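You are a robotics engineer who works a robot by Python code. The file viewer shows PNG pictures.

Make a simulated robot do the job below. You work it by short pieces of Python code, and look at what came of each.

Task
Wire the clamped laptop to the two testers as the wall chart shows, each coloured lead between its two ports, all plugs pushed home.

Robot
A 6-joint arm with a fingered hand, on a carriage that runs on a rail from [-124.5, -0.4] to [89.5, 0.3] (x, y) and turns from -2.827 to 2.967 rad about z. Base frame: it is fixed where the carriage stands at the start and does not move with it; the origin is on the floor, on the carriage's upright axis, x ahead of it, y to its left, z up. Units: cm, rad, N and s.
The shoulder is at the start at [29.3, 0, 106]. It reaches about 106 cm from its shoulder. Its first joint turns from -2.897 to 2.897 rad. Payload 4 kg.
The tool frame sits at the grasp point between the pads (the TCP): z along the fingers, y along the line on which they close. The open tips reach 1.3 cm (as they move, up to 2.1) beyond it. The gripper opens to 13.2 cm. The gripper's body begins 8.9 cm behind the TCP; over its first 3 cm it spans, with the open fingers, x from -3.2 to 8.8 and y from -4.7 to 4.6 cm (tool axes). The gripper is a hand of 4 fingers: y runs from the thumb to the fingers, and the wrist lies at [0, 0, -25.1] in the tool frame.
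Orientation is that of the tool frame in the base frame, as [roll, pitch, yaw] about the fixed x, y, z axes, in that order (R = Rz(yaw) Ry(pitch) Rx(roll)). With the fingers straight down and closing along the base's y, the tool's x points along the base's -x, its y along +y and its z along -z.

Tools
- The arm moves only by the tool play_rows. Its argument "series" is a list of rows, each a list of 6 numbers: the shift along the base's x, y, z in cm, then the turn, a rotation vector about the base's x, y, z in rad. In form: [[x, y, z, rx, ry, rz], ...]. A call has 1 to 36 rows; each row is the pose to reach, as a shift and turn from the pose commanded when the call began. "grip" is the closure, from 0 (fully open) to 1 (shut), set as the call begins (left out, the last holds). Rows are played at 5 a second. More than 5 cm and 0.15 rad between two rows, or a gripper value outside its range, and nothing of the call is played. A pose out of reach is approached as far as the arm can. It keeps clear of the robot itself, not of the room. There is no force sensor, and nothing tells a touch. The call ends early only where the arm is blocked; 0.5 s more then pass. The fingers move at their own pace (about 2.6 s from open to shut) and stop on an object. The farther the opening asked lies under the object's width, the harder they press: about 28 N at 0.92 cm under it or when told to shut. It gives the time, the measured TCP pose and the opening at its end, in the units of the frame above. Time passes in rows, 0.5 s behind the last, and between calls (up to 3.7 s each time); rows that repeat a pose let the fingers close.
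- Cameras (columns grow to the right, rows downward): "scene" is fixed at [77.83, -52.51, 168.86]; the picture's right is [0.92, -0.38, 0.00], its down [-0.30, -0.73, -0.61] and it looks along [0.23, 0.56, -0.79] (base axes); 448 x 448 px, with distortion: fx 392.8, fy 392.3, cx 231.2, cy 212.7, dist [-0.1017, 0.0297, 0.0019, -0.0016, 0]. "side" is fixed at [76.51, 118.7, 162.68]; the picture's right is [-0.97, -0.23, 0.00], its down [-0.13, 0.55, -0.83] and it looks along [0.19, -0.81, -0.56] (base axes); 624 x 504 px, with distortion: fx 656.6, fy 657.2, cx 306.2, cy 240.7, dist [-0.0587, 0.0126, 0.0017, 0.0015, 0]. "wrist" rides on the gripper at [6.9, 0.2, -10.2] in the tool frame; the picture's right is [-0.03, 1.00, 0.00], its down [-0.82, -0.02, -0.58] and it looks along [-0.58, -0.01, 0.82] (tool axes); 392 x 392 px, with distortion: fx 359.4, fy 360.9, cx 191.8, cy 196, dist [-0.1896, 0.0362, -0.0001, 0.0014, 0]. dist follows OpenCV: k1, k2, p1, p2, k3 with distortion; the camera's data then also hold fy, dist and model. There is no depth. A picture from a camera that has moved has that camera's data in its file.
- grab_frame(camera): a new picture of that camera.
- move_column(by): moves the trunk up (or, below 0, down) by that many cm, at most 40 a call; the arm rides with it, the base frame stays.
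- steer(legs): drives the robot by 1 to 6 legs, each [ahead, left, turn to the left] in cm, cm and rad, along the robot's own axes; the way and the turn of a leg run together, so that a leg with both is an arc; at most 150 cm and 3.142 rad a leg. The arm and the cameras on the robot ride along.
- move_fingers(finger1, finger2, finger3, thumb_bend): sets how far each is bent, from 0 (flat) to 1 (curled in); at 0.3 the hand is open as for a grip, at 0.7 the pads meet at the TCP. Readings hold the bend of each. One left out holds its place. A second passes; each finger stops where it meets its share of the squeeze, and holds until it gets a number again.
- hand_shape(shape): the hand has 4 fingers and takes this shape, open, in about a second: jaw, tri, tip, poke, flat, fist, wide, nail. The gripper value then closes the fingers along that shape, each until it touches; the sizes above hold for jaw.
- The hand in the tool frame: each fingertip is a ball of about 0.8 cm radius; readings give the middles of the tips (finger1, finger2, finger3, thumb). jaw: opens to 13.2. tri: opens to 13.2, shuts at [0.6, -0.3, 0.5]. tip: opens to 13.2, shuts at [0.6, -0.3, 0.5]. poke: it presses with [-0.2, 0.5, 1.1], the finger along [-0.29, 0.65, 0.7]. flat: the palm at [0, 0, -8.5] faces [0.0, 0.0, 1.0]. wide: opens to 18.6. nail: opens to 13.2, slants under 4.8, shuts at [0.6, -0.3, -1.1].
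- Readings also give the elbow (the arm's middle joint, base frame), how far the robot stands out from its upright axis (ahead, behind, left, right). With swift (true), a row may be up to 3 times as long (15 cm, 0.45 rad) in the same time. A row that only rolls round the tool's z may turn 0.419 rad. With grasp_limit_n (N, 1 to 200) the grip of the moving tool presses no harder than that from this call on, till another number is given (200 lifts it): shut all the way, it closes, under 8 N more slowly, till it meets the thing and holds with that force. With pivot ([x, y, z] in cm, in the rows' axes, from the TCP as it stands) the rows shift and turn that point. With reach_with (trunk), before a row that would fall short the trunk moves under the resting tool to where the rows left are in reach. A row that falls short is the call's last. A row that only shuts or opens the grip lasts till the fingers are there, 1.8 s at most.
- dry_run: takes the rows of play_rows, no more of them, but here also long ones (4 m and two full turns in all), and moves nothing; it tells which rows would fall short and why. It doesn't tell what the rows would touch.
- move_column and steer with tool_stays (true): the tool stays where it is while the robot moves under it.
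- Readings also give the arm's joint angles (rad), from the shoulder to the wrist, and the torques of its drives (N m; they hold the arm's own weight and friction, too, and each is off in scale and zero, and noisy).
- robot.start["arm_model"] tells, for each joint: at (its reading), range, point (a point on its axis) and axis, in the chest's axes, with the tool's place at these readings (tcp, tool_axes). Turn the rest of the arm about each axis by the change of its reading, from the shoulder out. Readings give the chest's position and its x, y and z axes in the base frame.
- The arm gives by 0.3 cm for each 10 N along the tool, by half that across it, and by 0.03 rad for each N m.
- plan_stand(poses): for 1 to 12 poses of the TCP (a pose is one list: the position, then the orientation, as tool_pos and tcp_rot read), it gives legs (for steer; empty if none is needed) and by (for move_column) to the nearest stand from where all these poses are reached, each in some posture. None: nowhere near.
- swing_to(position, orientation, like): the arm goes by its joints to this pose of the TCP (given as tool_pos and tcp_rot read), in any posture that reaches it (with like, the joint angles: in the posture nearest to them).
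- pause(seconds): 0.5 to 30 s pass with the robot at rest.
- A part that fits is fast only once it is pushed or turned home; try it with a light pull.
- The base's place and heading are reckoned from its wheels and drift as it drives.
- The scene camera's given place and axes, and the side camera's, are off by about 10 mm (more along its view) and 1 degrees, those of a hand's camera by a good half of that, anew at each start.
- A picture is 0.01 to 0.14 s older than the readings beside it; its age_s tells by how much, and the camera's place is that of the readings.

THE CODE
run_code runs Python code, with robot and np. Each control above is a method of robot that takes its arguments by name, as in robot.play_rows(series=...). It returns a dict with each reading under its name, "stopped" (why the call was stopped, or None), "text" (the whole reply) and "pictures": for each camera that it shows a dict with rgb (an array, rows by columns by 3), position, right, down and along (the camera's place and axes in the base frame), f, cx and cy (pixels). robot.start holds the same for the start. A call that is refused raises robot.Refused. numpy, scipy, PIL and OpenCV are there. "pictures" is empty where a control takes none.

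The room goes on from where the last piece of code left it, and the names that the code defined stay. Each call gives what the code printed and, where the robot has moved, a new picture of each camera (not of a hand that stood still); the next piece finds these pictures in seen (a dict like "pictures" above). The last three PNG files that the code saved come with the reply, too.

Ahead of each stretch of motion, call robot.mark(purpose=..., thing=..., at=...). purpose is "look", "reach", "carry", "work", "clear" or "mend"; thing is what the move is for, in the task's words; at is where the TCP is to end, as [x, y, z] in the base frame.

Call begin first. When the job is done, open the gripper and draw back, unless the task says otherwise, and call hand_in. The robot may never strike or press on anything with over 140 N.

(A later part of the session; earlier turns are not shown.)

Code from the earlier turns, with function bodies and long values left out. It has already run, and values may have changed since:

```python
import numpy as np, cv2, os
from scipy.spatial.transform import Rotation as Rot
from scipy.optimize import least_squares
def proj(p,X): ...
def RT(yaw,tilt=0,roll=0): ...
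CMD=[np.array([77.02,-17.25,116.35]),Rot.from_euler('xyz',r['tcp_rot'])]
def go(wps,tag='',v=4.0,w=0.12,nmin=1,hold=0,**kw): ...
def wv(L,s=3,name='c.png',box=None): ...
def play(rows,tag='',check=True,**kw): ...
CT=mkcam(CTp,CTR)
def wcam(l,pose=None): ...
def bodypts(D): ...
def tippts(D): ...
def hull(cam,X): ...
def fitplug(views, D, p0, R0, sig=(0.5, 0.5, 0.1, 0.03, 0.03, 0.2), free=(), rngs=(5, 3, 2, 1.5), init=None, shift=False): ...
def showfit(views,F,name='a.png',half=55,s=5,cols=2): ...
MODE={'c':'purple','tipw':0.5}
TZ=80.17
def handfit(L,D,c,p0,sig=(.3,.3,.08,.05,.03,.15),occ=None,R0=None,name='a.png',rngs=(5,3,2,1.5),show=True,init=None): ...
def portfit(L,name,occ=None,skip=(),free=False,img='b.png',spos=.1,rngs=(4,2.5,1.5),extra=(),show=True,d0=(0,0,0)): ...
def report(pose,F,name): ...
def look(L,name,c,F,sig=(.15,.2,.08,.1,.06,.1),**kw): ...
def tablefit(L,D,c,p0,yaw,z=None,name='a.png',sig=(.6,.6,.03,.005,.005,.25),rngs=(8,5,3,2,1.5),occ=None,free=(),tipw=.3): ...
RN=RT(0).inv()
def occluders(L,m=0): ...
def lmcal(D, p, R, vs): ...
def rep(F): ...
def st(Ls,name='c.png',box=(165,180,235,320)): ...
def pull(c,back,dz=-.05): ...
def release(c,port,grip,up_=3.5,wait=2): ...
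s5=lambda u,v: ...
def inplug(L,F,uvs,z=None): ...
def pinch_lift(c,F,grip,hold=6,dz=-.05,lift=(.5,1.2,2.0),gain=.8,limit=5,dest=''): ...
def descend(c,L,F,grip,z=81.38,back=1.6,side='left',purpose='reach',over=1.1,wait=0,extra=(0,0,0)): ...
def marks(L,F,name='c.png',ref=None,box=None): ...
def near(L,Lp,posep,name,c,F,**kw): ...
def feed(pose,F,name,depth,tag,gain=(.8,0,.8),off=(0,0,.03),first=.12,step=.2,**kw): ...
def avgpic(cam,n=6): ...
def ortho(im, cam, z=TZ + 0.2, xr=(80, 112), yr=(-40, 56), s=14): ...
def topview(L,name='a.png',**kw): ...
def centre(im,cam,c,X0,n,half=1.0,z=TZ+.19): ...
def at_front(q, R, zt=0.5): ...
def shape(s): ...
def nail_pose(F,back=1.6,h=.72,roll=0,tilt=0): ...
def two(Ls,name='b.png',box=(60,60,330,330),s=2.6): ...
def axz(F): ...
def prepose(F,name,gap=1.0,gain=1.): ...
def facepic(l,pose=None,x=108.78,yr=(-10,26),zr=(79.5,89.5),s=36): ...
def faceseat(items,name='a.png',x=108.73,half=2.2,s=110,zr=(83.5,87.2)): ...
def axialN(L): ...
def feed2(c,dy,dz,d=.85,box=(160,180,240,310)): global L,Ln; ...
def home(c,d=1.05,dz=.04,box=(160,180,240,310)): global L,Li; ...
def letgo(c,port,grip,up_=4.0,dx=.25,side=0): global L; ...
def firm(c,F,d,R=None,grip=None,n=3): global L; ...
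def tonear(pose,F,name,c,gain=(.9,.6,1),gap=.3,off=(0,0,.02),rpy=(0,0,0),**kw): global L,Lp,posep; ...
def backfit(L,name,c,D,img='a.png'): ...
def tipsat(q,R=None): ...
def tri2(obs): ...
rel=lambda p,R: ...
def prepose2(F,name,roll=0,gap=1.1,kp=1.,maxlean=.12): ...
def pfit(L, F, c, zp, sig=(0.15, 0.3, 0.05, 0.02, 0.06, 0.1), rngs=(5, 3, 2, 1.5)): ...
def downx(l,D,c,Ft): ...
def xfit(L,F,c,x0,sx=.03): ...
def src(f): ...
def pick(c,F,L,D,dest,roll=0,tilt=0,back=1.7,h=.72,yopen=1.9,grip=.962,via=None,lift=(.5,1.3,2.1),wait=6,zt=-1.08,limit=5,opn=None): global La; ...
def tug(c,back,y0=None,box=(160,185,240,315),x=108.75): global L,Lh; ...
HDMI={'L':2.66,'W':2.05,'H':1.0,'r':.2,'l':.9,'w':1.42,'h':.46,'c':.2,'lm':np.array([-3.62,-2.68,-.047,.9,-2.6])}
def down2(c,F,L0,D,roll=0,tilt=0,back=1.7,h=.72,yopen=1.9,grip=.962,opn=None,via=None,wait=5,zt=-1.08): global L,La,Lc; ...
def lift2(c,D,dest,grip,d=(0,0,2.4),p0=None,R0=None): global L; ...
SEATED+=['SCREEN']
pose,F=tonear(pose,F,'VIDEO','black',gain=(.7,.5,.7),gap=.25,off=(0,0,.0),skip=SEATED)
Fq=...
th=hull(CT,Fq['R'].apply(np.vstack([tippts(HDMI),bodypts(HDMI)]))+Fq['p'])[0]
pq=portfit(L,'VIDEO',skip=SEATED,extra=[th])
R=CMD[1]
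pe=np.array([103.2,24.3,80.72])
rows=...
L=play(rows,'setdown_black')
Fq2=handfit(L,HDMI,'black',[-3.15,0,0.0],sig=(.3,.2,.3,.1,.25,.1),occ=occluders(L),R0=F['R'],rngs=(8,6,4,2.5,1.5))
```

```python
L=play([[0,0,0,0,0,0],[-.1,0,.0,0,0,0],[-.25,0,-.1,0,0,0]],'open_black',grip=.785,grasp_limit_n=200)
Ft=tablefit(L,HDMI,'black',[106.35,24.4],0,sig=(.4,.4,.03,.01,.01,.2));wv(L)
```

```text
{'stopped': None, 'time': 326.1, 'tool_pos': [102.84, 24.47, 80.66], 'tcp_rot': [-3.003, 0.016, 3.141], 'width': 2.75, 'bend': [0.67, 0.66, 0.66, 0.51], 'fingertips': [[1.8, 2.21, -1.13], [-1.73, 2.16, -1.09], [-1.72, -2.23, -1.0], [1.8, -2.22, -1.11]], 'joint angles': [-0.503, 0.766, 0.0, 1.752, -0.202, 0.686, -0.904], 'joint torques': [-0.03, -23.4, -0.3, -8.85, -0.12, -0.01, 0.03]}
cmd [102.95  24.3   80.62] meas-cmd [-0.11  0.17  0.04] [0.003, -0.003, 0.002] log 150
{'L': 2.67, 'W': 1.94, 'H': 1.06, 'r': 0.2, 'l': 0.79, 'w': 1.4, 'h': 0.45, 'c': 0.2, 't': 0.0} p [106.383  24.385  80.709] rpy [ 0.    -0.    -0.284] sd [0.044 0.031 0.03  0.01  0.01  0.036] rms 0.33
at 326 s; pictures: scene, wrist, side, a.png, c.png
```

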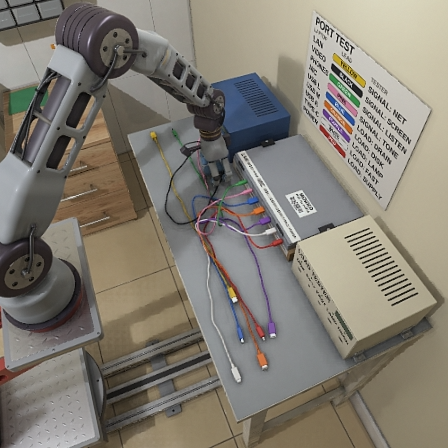

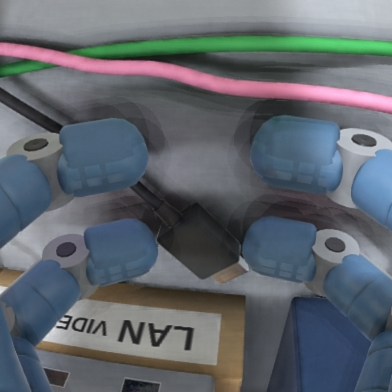

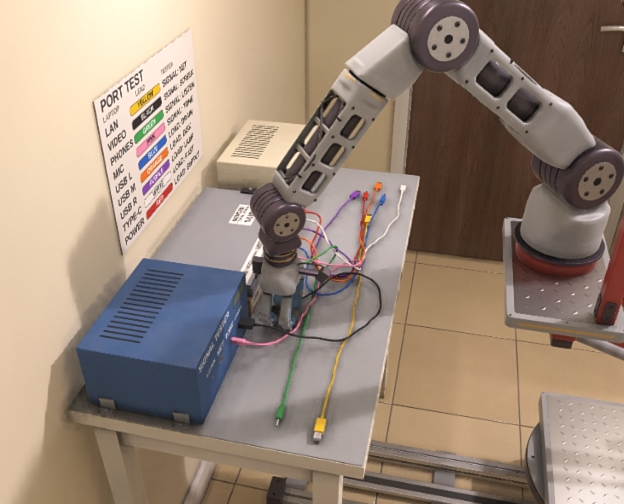

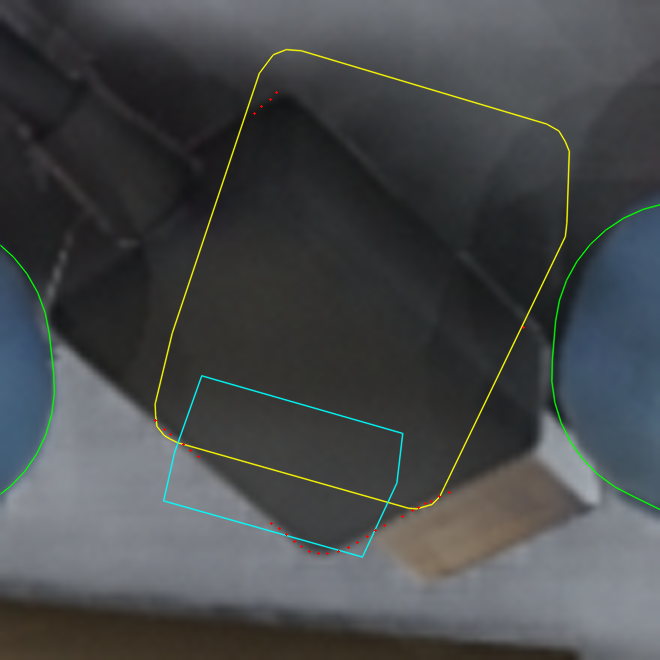

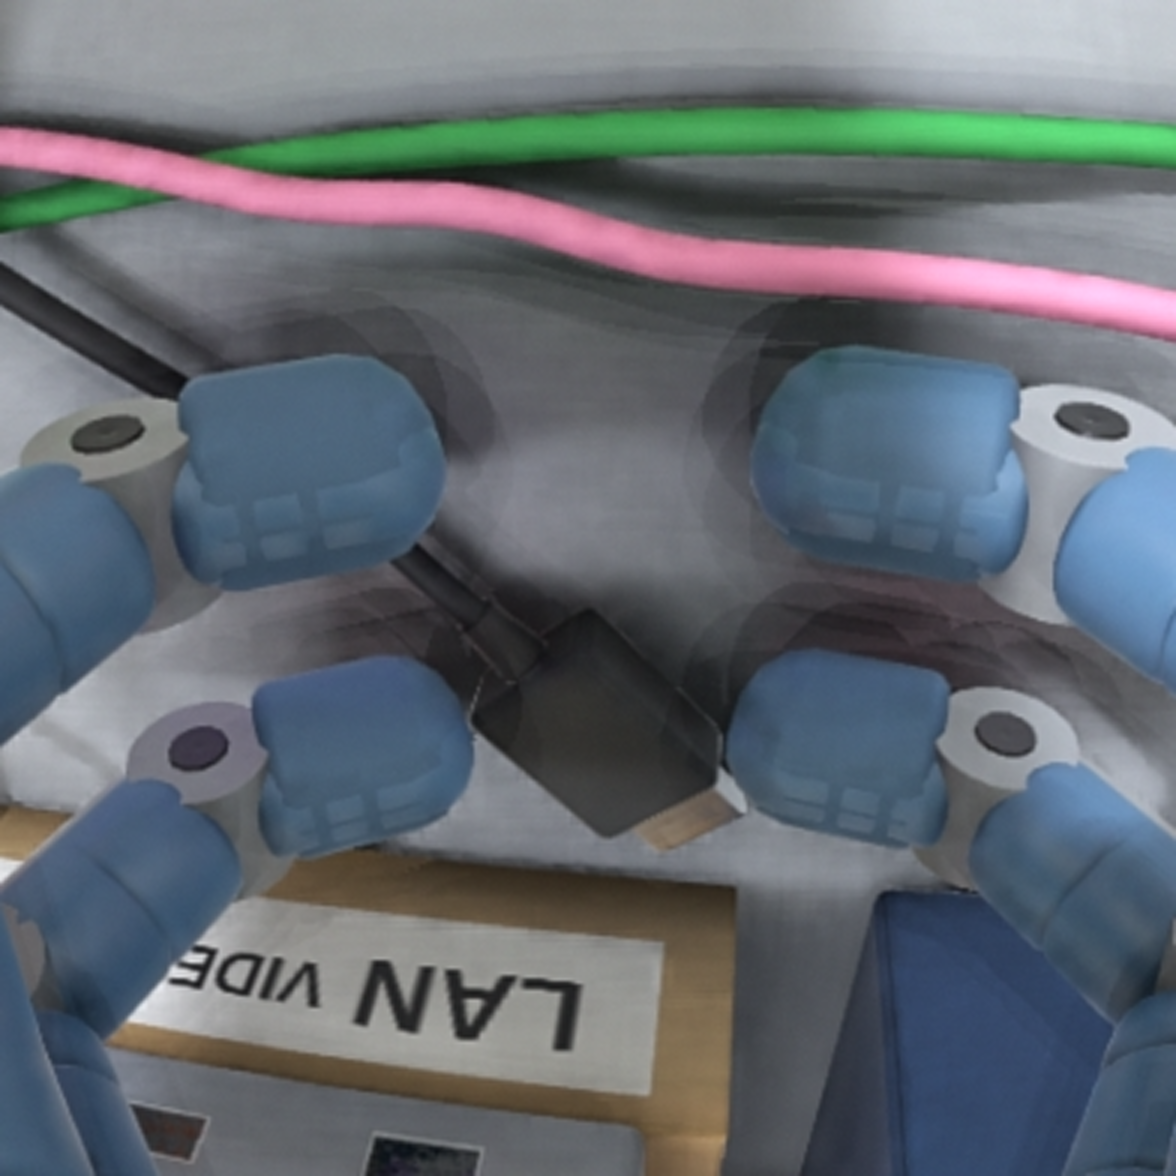

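```python
cam=wcam(L)
pts={'top rear right':(196.5,204),'top rear left':(157.5,238),'top front left':(202,279),'top front right':(238.5,262),'tip left':(222,283),'tip right':(246,271),'relief end':(160,207)}
mod={'top rear right':(-2.62,.92,.48),'top rear left':(-2.62,-.92,.48),'top front left':(-.05,-.92,.48),'top front right':(-.05,.92,.48),'tip left':(.79,-.7,.22),'tip right':(.79,.7,.22),'relief end':(-3.62,0,.1)}
use=[k for k in pts if k!='top rear right']
def res(x):
    R=Rot.from_euler('xyz',x[3:]);return np.r_[(proj(cam,R.apply([mod[k] for k in use])+x[:3])-np.array([pts[k] for k in use])).ravel()/1.5,(x[2]-80.9)/.5]
s=least_squares(res,[106.3,25,80.8,0,0,.7]);print(s.x,s.fun)
MODE['c']='black';MODE['tipw']=.15
vs=[(L['p']['wrist']['rgb'],cam,occluders(L))]
Fq=fitplug(vs,HDMI,s.x[:3],Rot.from_euler('xyz',s.x[3:]),sig=(.2,.2,.2,.15,.1,.1),rngs=(4,3,2,1.5));rep(Fq);showfit(vs,Fq,'a.png',half=60,s=7)
B=Fq['R'].apply(bodypts(HDMI))+Fq['p'];print('lowest',B[:,2].min());topview(L,'b.png',s=15)
```

```text
[106.829  25.317  80.414   0.054  -0.02    0.717] [ 0.735  1.016  0.397 -0.546 -0.284  0.085 -0.995  0.028  0.778  0.379 -0.644 -0.874 -0.972]
{'L': 2.67, 'W': 1.94, 'H': 1.06, 'r': 0.2, 'l': 0.79, 'w': 1.4, 'h': 0.45, 'c': 0.2, 't': 0.0} p [106.56   25.28   80.697] rpy [-0.045  0.011  0.697] sd [0.027 0.031 0.035 0.02  0.016 0.012] rms 0.18
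lowest 80.1348513596932
at 326 s; pictures: a.png, b.png
```

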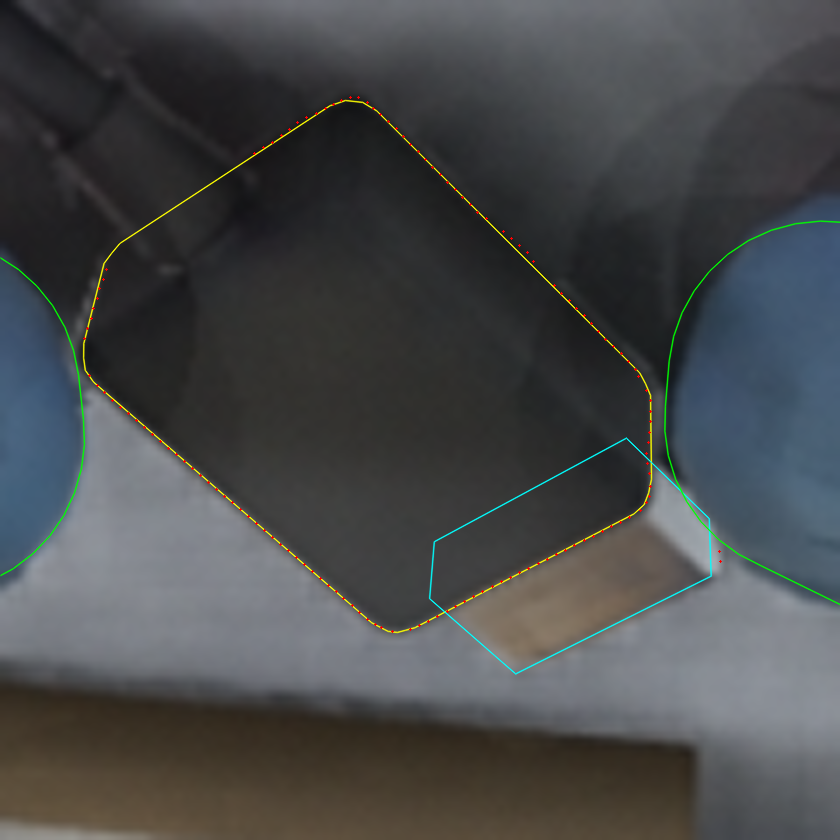

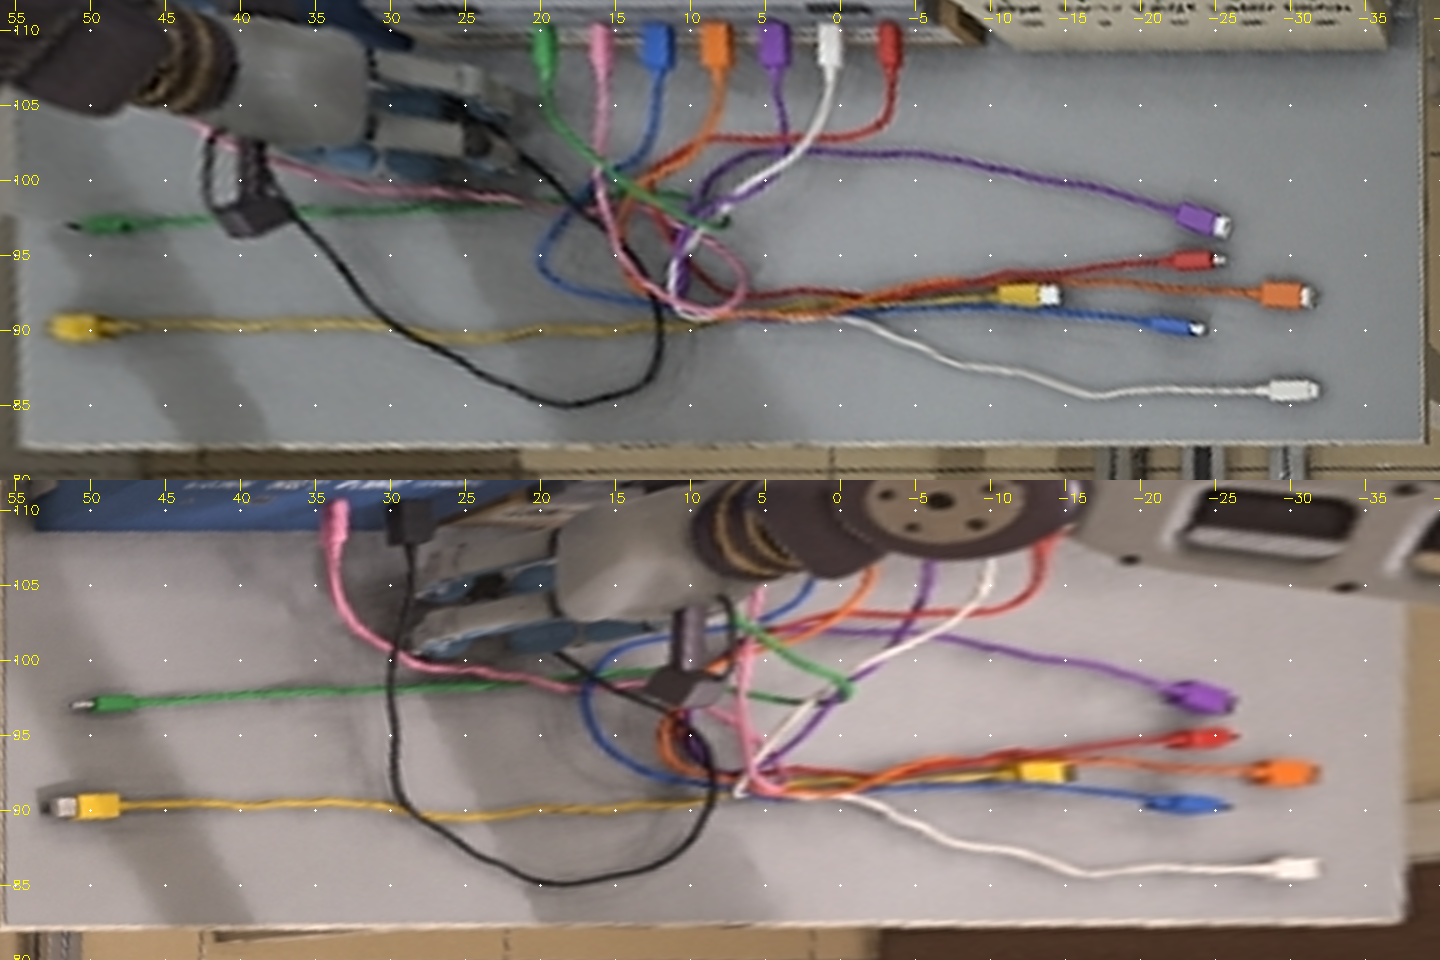

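```python
def handpts(p,R,y,nail=True):
    # capsule skeleton of the four fingers for a tip half-spacing y
    out=[]
    for x in(-1.8,1.8):
        for s in(1,-1):
            J=np.array([(x,s*y,-1.08),(x,s*(y+1.92),-2.2),(x,s*(3.7+.9*y),-4.8),(x,s*3.2,-8.5)]);out.append(R.apply(J)+p)
    return np.array(out)
R=RT(.3,0,-.11);q=Fq['p']-1.72*np.array([np.cos(.697),np.sin(.697),0]);q[2]=TZ+2.25
g=at_front(q,R,-1.08);print(np.round(handpts(g-[0,0,1.2],R,2.75),1))
robot.mark(purpose='mend',thing='black plug: grip it deeper',at=(g-[0,0,1.3]).tolist())
L=go([(CMD[0]+[0,0,.6],CMD[1]),(g,R)],'hover_black2',v=.8,w=.1,grip=.705)
Ft=tablefit(L,HDMI,'black',Fq['p'],.72,sig=(.4,.4,.03,.01,.01,.2),tipw=.15);wv(L)
```

```text
[[[104.4  26.8  80.9]
  [103.8  28.7  81.8]
  [103.3  30.4  84.2]
  [104.1  28.   88.2]]

 [[106.   21.6  81.5]
  [106.6  19.9  82.8]
  [106.9  18.7  85.6]
  [105.9  21.9  88.9]]

 [[101.   25.7  80.9]
  [100.4  27.7  81.8]
  [ 99.9  29.4  84.2]
  [100.6  26.9  88.2]]

 [[102.6  20.5  81.5]
  [103.1  18.8  82.8]
  [103.5  17.6  85.6]
  [102.5  20.9  88.9]]]
{'stopped': None, 'time': 327.7, 'tool_pos': [103.51, 23.54, 81.45], 'tcp_rot': [-3.035, 0.001, -2.842], 'width': 3.62, 'bend': [0.62, 0.63, 0.62, 0.46], 'fingertips': [[1.71, 2.83, -1.08], [-1.8, 2.7, -1.08], [-1.85, -2.62, -1.0], [1.83, -2.68, -1.12]], 'joint angles': [-0.476, 0.74, 0.0, 1.775, -0.175, 0.651, -1.255], 'joint torques': [-0.09, -22.44, -0.32, -9.3, 0.07, -0.01, -0.01]}
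cmd [103.556  23.531  81.347] meas-cmd [-0.046  0.009  0.103] [0.004, 0.0, -0.0] log 151
{'L': 2.67, 'W': 1.94, 'H': 1.06, 'r': 0.2, 'l': 0.79, 'w': 1.4, 'h': 0.45, 'c': 0.2, 't': 0.0} p [106.548  25.232  80.73 ] rpy [-0.003 -0.004  0.709] sd [0.022 0.017 0.025 0.009 0.009 0.01 ] rms 0.17
at 328 s; pictures: scene, wrist, side, a.png, c.png
```

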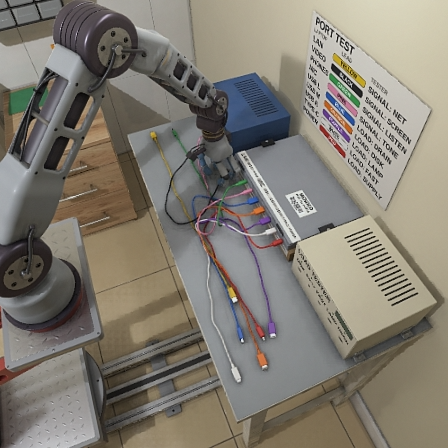

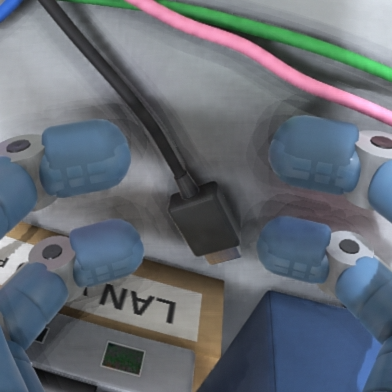

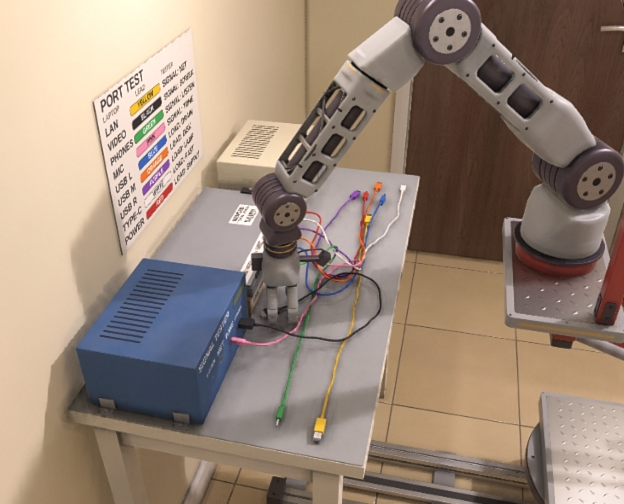

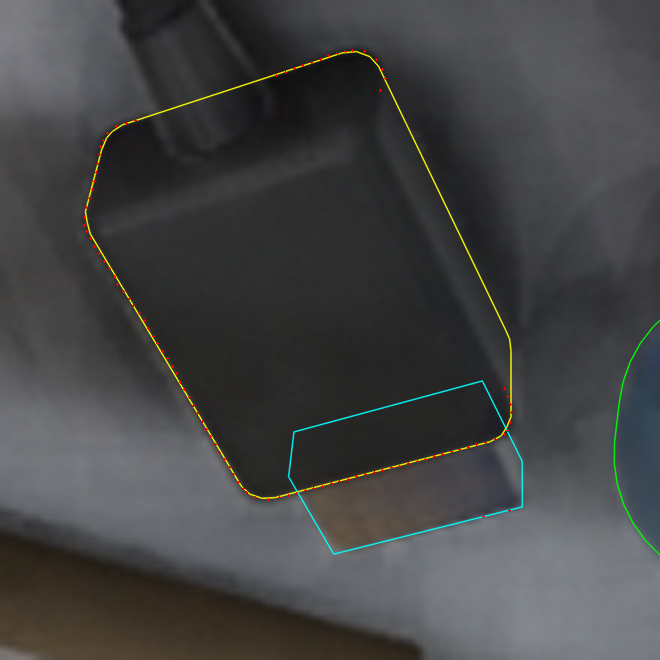

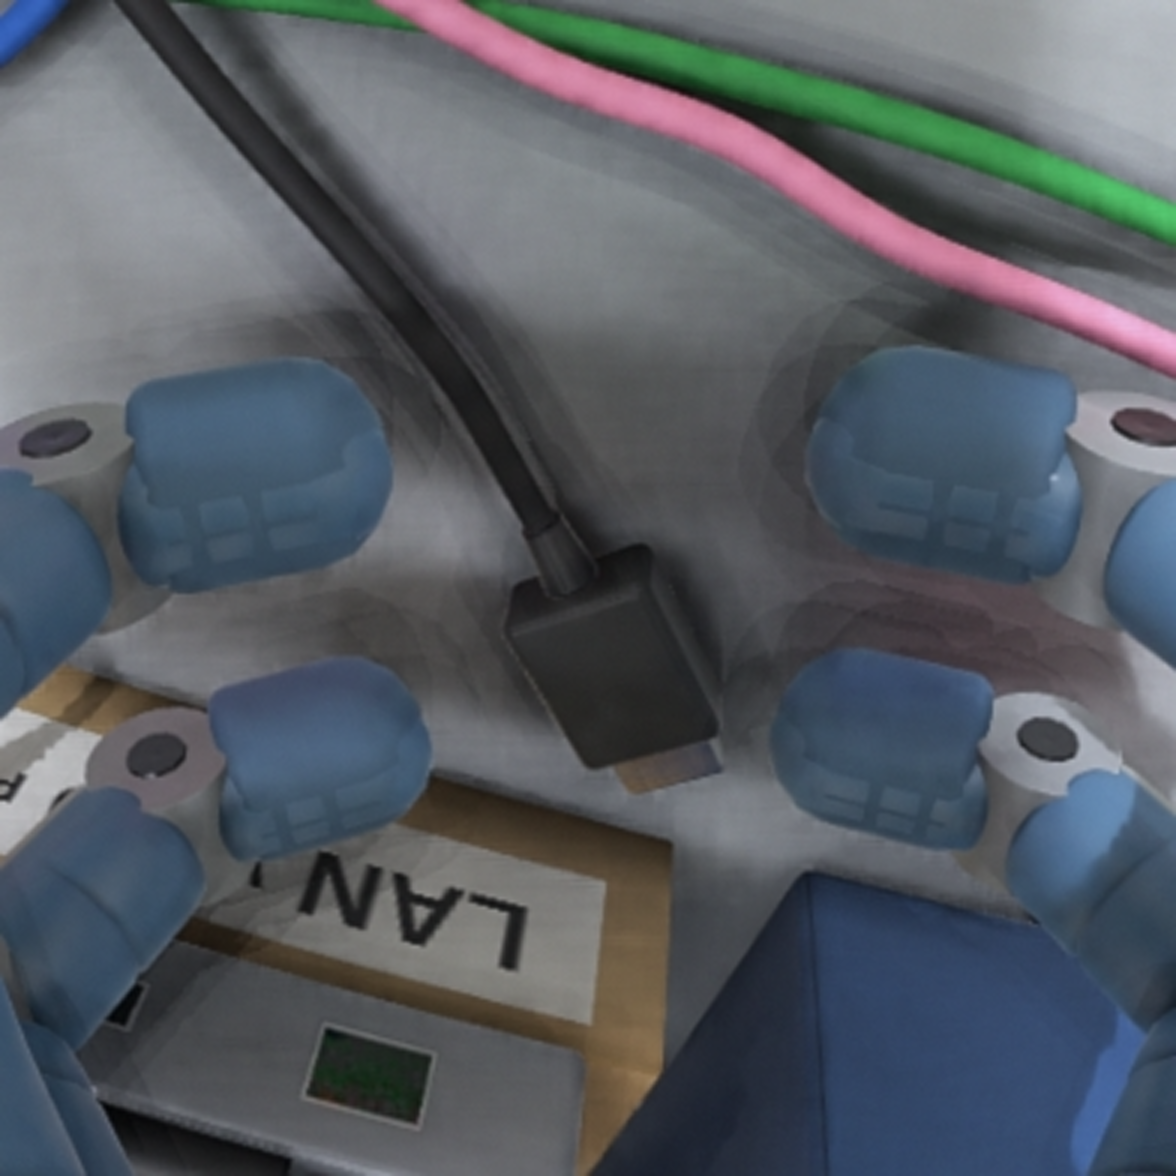

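```python
R=RT(.32,.04,0);q=Ft['p']-1.68*np.array([np.cos(.709),np.sin(.709),0]);q[2]=TZ+1.0
q[:2]+=-.12*np.array([-np.sin(.32),np.cos(.32)])
g=at_front(q,R,-1.08)
La=go([(g+[0,0,.55],R),(g,R)],'down_black2',v=.7)
Lc=L=play([[0,0,0,0,0,0]]*2,'close_black2',grip=.96,grasp_limit_n=4);two([La,L]);MODE['tipw']=.15
F=handfit(L,HDMI,'black',[-3.45,.3,-.6],sig=(.3,.4,.1,.05,.05,.25),occ=occluders(L),R0=RN*Rot.from_euler('xyz',[0,.04,.2]),rngs=(8,5,3,2,1.5))
```

```text
{'stopped': None, 'time': 328.5, 'tool_pos': [103.61, 23.53, 80.06], 'tcp_rot': [-3.141, 0.042, -2.821], 'width': 3.62, 'bend': [0.62, 0.63, 0.62, 0.46], 'fingertips': [[1.71, 2.83, -1.08], [-1.8, 2.7, -1.08], [-1.85, -2.62, -1.0], [1.83, -2.68, -1.12]], 'joint angles': [-0.429, 0.744, 0.0, 1.822, -0.014, 0.536, -1.45], 'joint torques': [0.03, -22.55, -0.12, -8.32, 0.05, -0.16, 0.08]}
cmd [103.644  23.472  80.019] meas-cmd [-0.034  0.058  0.041] [0.0, -0.002, 0.001] log 152
{'stopped': None, 'time': 332.0, 'tool_pos': [103.6, 23.52, 80.1], 'tcp_rot': [-3.14, 0.044, -2.822], 'width': 0.93, 'bend': [0.75, 0.7, 0.71, 0.58], 'fingertips': [[1.85, 0.78, -1.32], [-1.77, 1.63, -0.97], [-1.87, -1.5, -1.03], [1.88, -1.06, -1.2]], 'joint angles': [-0.429, 0.742, 0.0, 1.822, -0.014, 0.534, -1.45], 'joint torques': [-0.63, -21.99, -0.23, -8.69, 0.04, -0.12, 0.0]}
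cmd [103.644  23.472  80.019] meas-cmd [-0.044  0.048  0.081] [-0.0, -0.004, -0.0] log 153
in hand p [-3.366  0.245 -0.53 ] rpy(level hand) [0.011 0.061 0.116] sd [0.072 0.018 0.052 0.016 0.021 0.012] rms 0.17
at 332 s; pictures: scene, wrist, side, b.png, a.png
```

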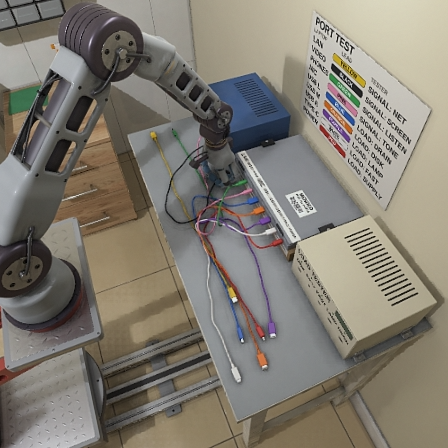

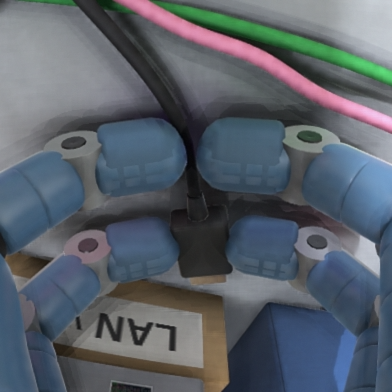

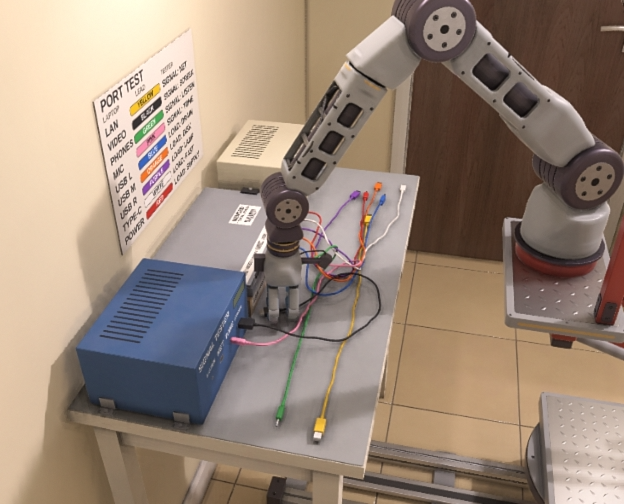

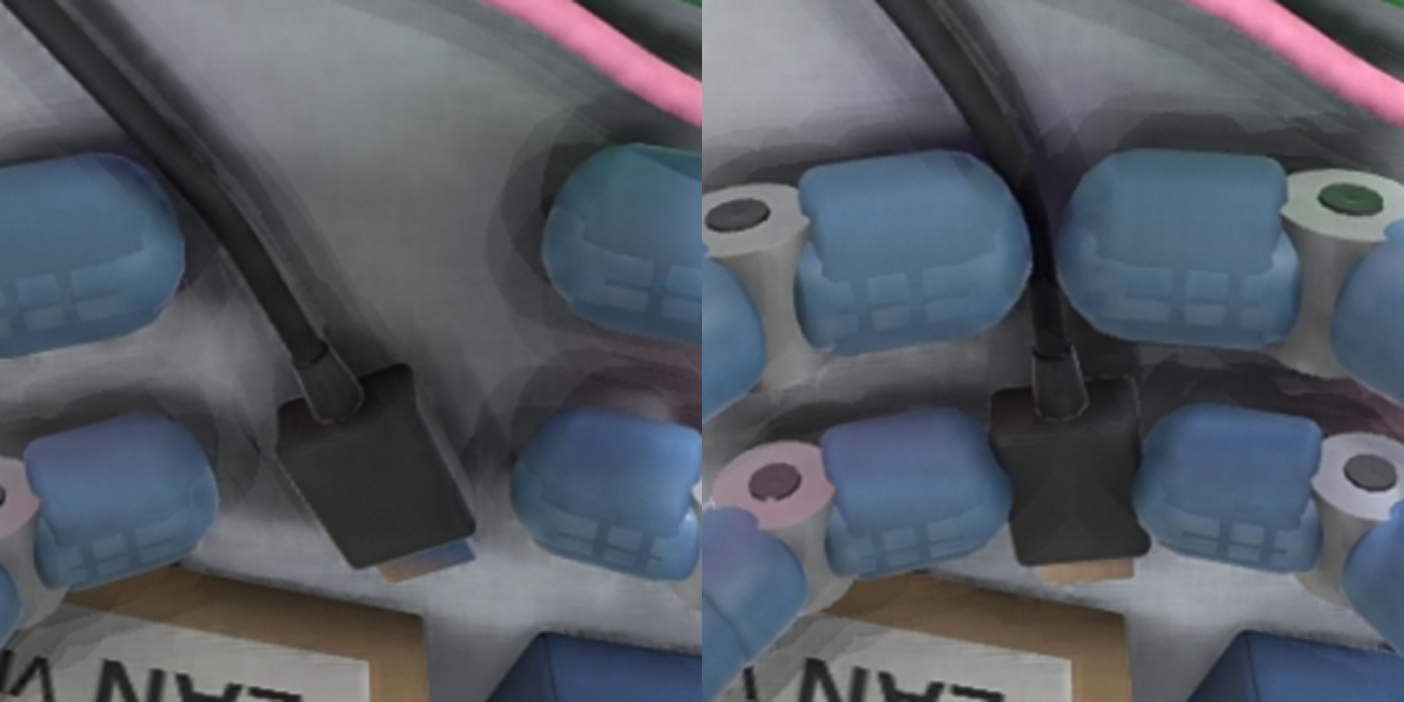

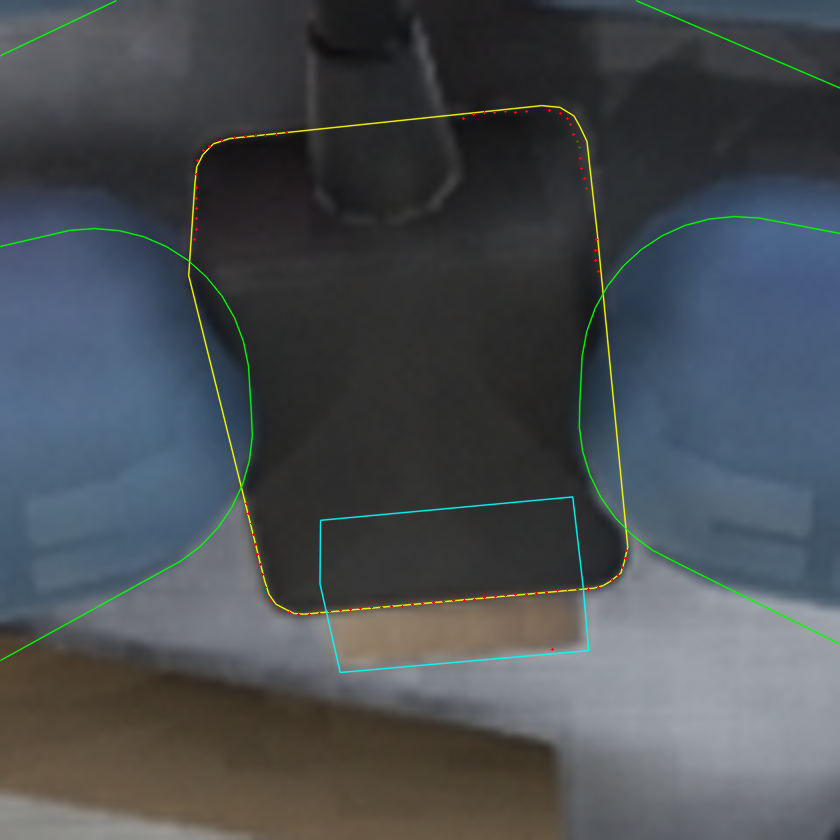

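```python
R2=RT(.32,0,-.10);piv=np.array([-1.8,-1.52,-1.03]);q=CMD[0]+CMD[1].apply(piv)+[0,0,-.06];p2=q-R2.apply(piv)
Lq=L;Lc=L=go([(p2,R2)],'roll_black2',nmin=4);two([Lq,L])
F=handfit(L,HDMI,'black',[-3.38,.15,-.7],sig=(.15,.3,.1,.1,.05,.15),occ=occluders(L),R0=RN*Rot.from_euler('xyz',[.1,0,.08]),rngs=(5,3,2,1.5));print(axz(F))
```

```text
{'stopped': None, 'time': 333.1, 'tool_pos': [103.65, 23.33, 80.08], 'tcp_rot': [-3.046, 0.008, -2.814], 'width': 0.93, 'bend': [0.75, 0.71, 0.71, 0.58], 'fingertips': [[1.85, 0.78, -1.32], [-1.77, 1.63, -0.97], [-1.87, -1.5, -1.03], [1.88, -1.06, -1.2]], 'joint angles': [-0.468, 0.761, 0.0, 1.784, -0.166, 0.611, -1.293], 'joint torques': [0.05, -20.62, 0.3, -7.3, -0.12, -0.04, 0.11]}
cmd [103.638  23.353  79.883] meas-cmd [ 0.012 -0.023  0.197] [0.007, -0.006, 0.008] log 154
in hand p [-3.439  0.215 -0.67 ] rpy(level hand) [0.072 0.006 0.103] sd [0.06  0.015 0.044 0.017 0.02  0.012] rms 0.15
-0.6803032278023322
at 333 s; pictures: scene, wrist, side, b.png, a.png
```

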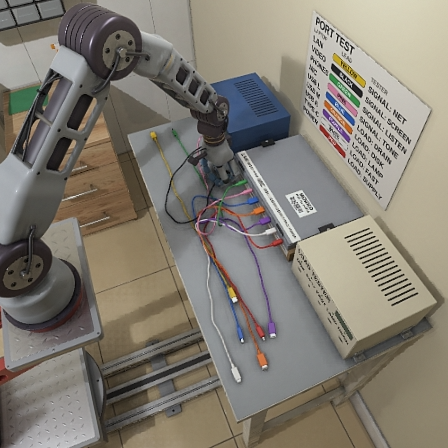

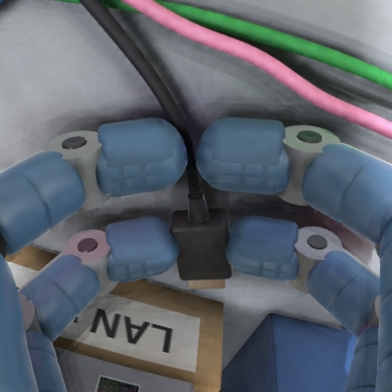

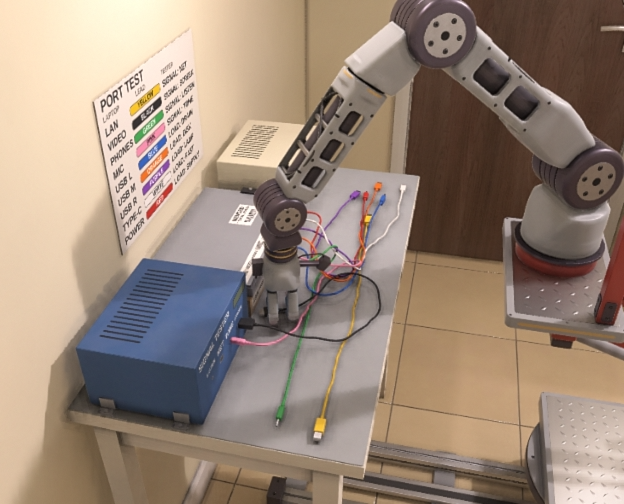

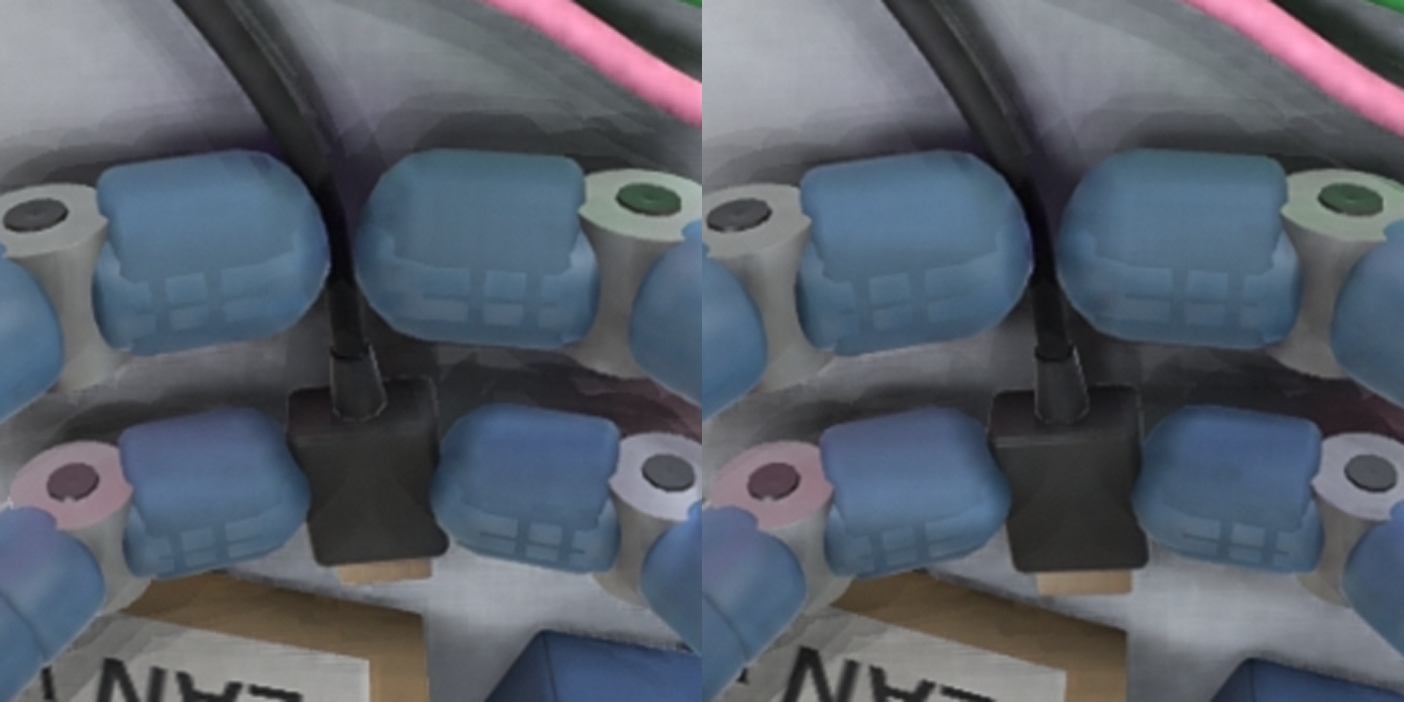

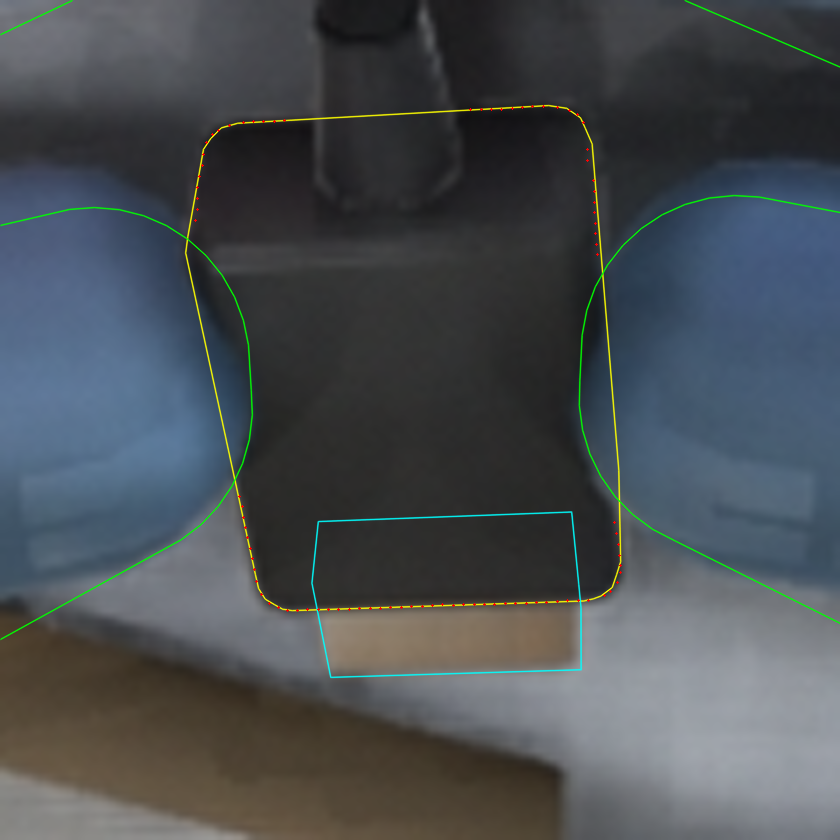

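```python
F=lift2('black',HDMI,'VIDEO',.975,d=(-1.0,-.3,2.6),p0=[-3.43,.18,-.6],R0=F['R'])
```

```text
{'stopped': None, 'time': 334.8, 'tool_pos': [102.71, 23.14, 82.52], 'tcp_rot': [-3.046, 0.005, -2.816], 'width': 0.53, 'bend': [0.76, 0.71, 0.71, 0.87], 'fingertips': [[1.79, 0.49, -1.24], [-1.79, 1.58, -0.91], [-1.76, -1.46, -0.87], [1.77, -0.97, -1.16]], 'joint angles': [-0.471, 0.702, 0.0, 1.819, -0.161, 0.637, -1.295], 'joint torques': [-0.45, -21.75, -0.39, -9.73, 0.04, 0.04, -0.03]}
cmd [102.638  23.053  82.483] meas-cmd [0.072 0.087 0.037] [0.006, -0.003, 0.006] log 155
in hand p [-3.455  0.198 -0.472] rpy(level hand) [0.019 0.044 0.085] sd [0.04  0.014 0.032 0.013 0.014 0.006] rms 0.16
axis z -0.5445094922791387
at 335 s; pictures: scene, wrist, side, b.png, a.png
```

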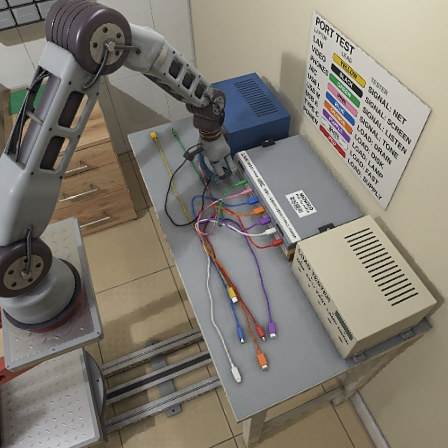

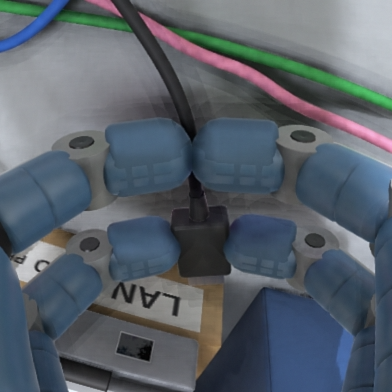

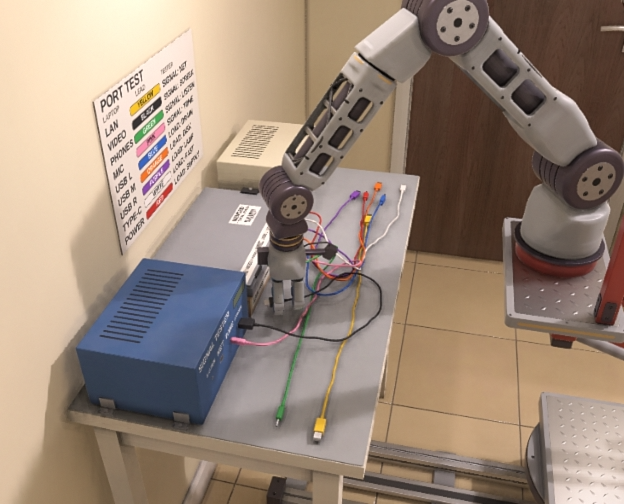

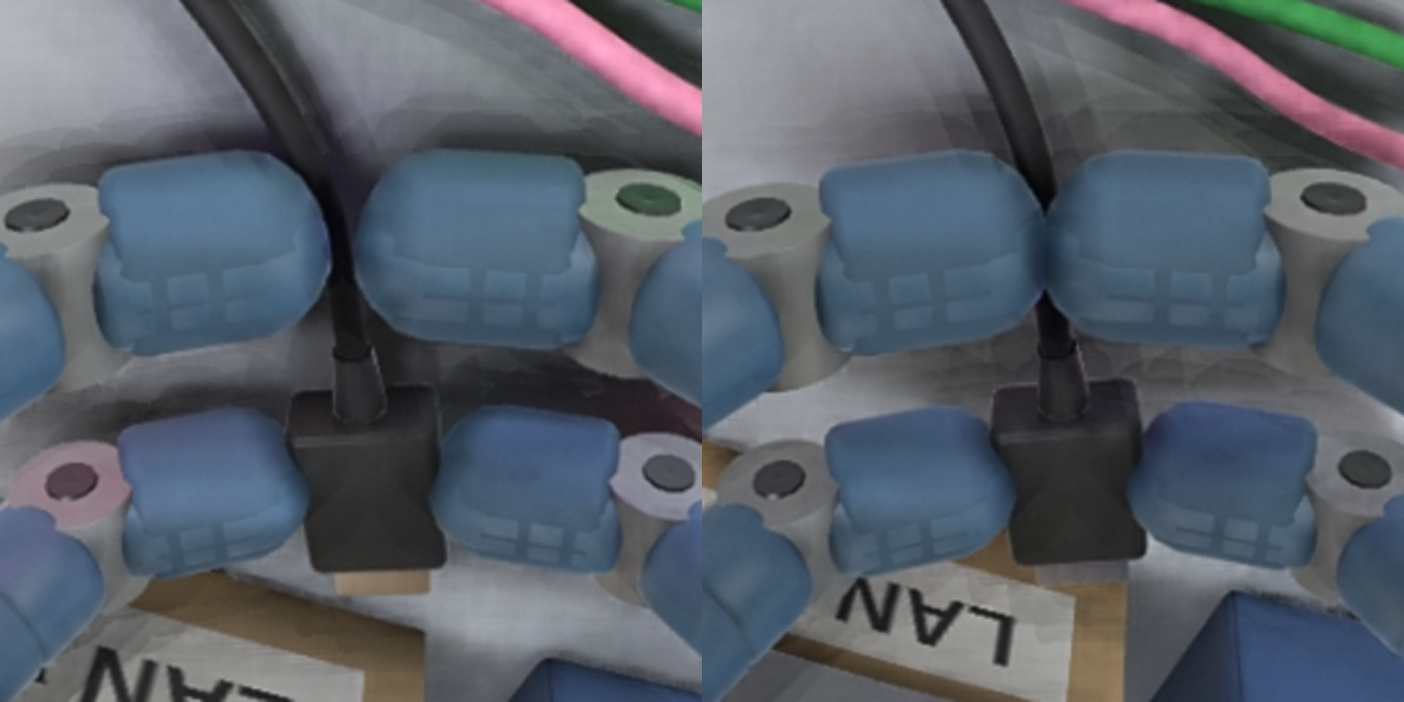

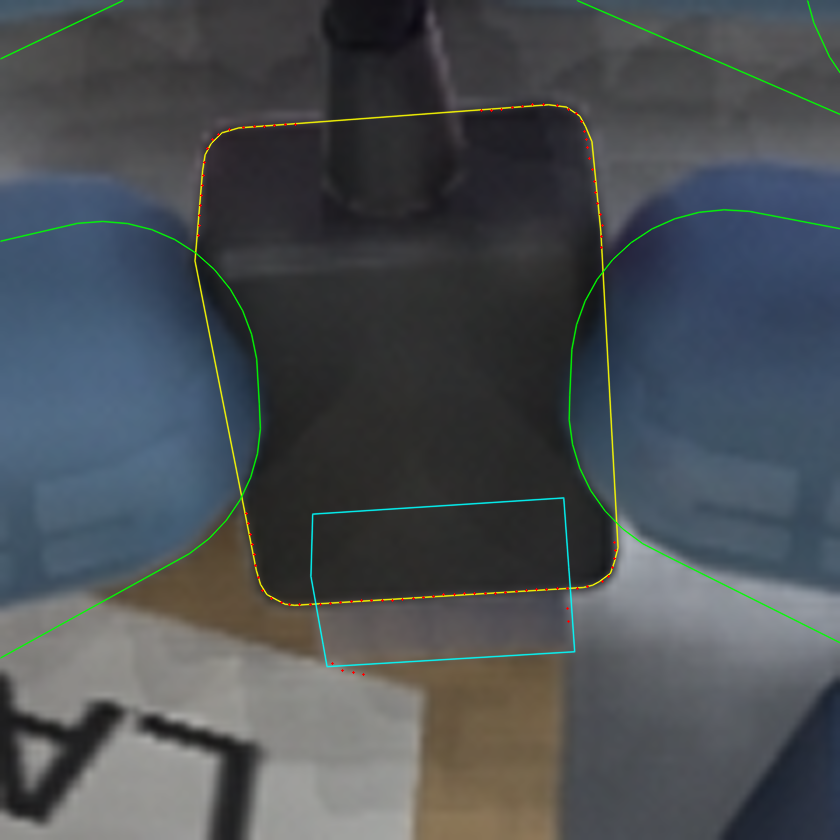

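```python
p1,R1=prepose2(F,'VIDEO',roll=-F['rpy'][0]-.025,gap=1.1);print(p1)
L=go([([102.6,21.6,85.0],RT(.1,.02,-.07)),(p1+[-.3,.4,.8],R1),(p1,R1)],'pre_blackR2',v=1.6);MODE['tipw']=.15
pose,F=look(L,'VIDEO','black',F,sig=(.03,.2,.15,.05,.05,.1),skip=SEATED);print(axz(F));wv(L)
```

```text
[103.404  19.217  84.644]
{'stopped': None, 'time': 336.5, 'tool_pos': [103.35, 19.31, 84.61], 'tcp_rot': [-3.101, 0.046, 3.064], 'width': 0.53, 'bend': [0.76, 0.7, 0.71, 0.87], 'fingertips': [[1.79, 0.49, -1.24], [-1.79, 1.58, -0.91], [-1.76, -1.46, -0.87], [1.77, -0.97, -1.16]], 'joint angles': [-0.386, 0.639, 0.0, 1.866, -0.103, 0.614, -1.023], 'joint torques': [-0.46, -20.47, -0.28, -9.05, -0.1, -0.1, 0.09]}
cmd [103.404  19.217  84.644] meas-cmd [-0.054  0.093 -0.034] [0.003, 0.001, 0.006] log 156
in hand p [-3.45   0.195 -0.438] rpy(level hand) [0.018 0.042 0.084] sd [0.026 0.015 0.025 0.018 0.012 0.008] rms 0.11
port fit: tool [103.393  19.341  84.595] shift [-0.03   0.008 -0.069] sd [0.058 0.014 0.043] rot [ 0.001  0.    -0.   ] dsize [-0.002 -0.005] n 29 rms 0.24
tip - port [-1.115  0.139 -0.054] plug rpy [-0.026 -0.001  0.004] body front - face -1.91
-0.5071510361521638
at 337 s; pictures: scene, wrist, side, a.png, b.png, c.png
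```

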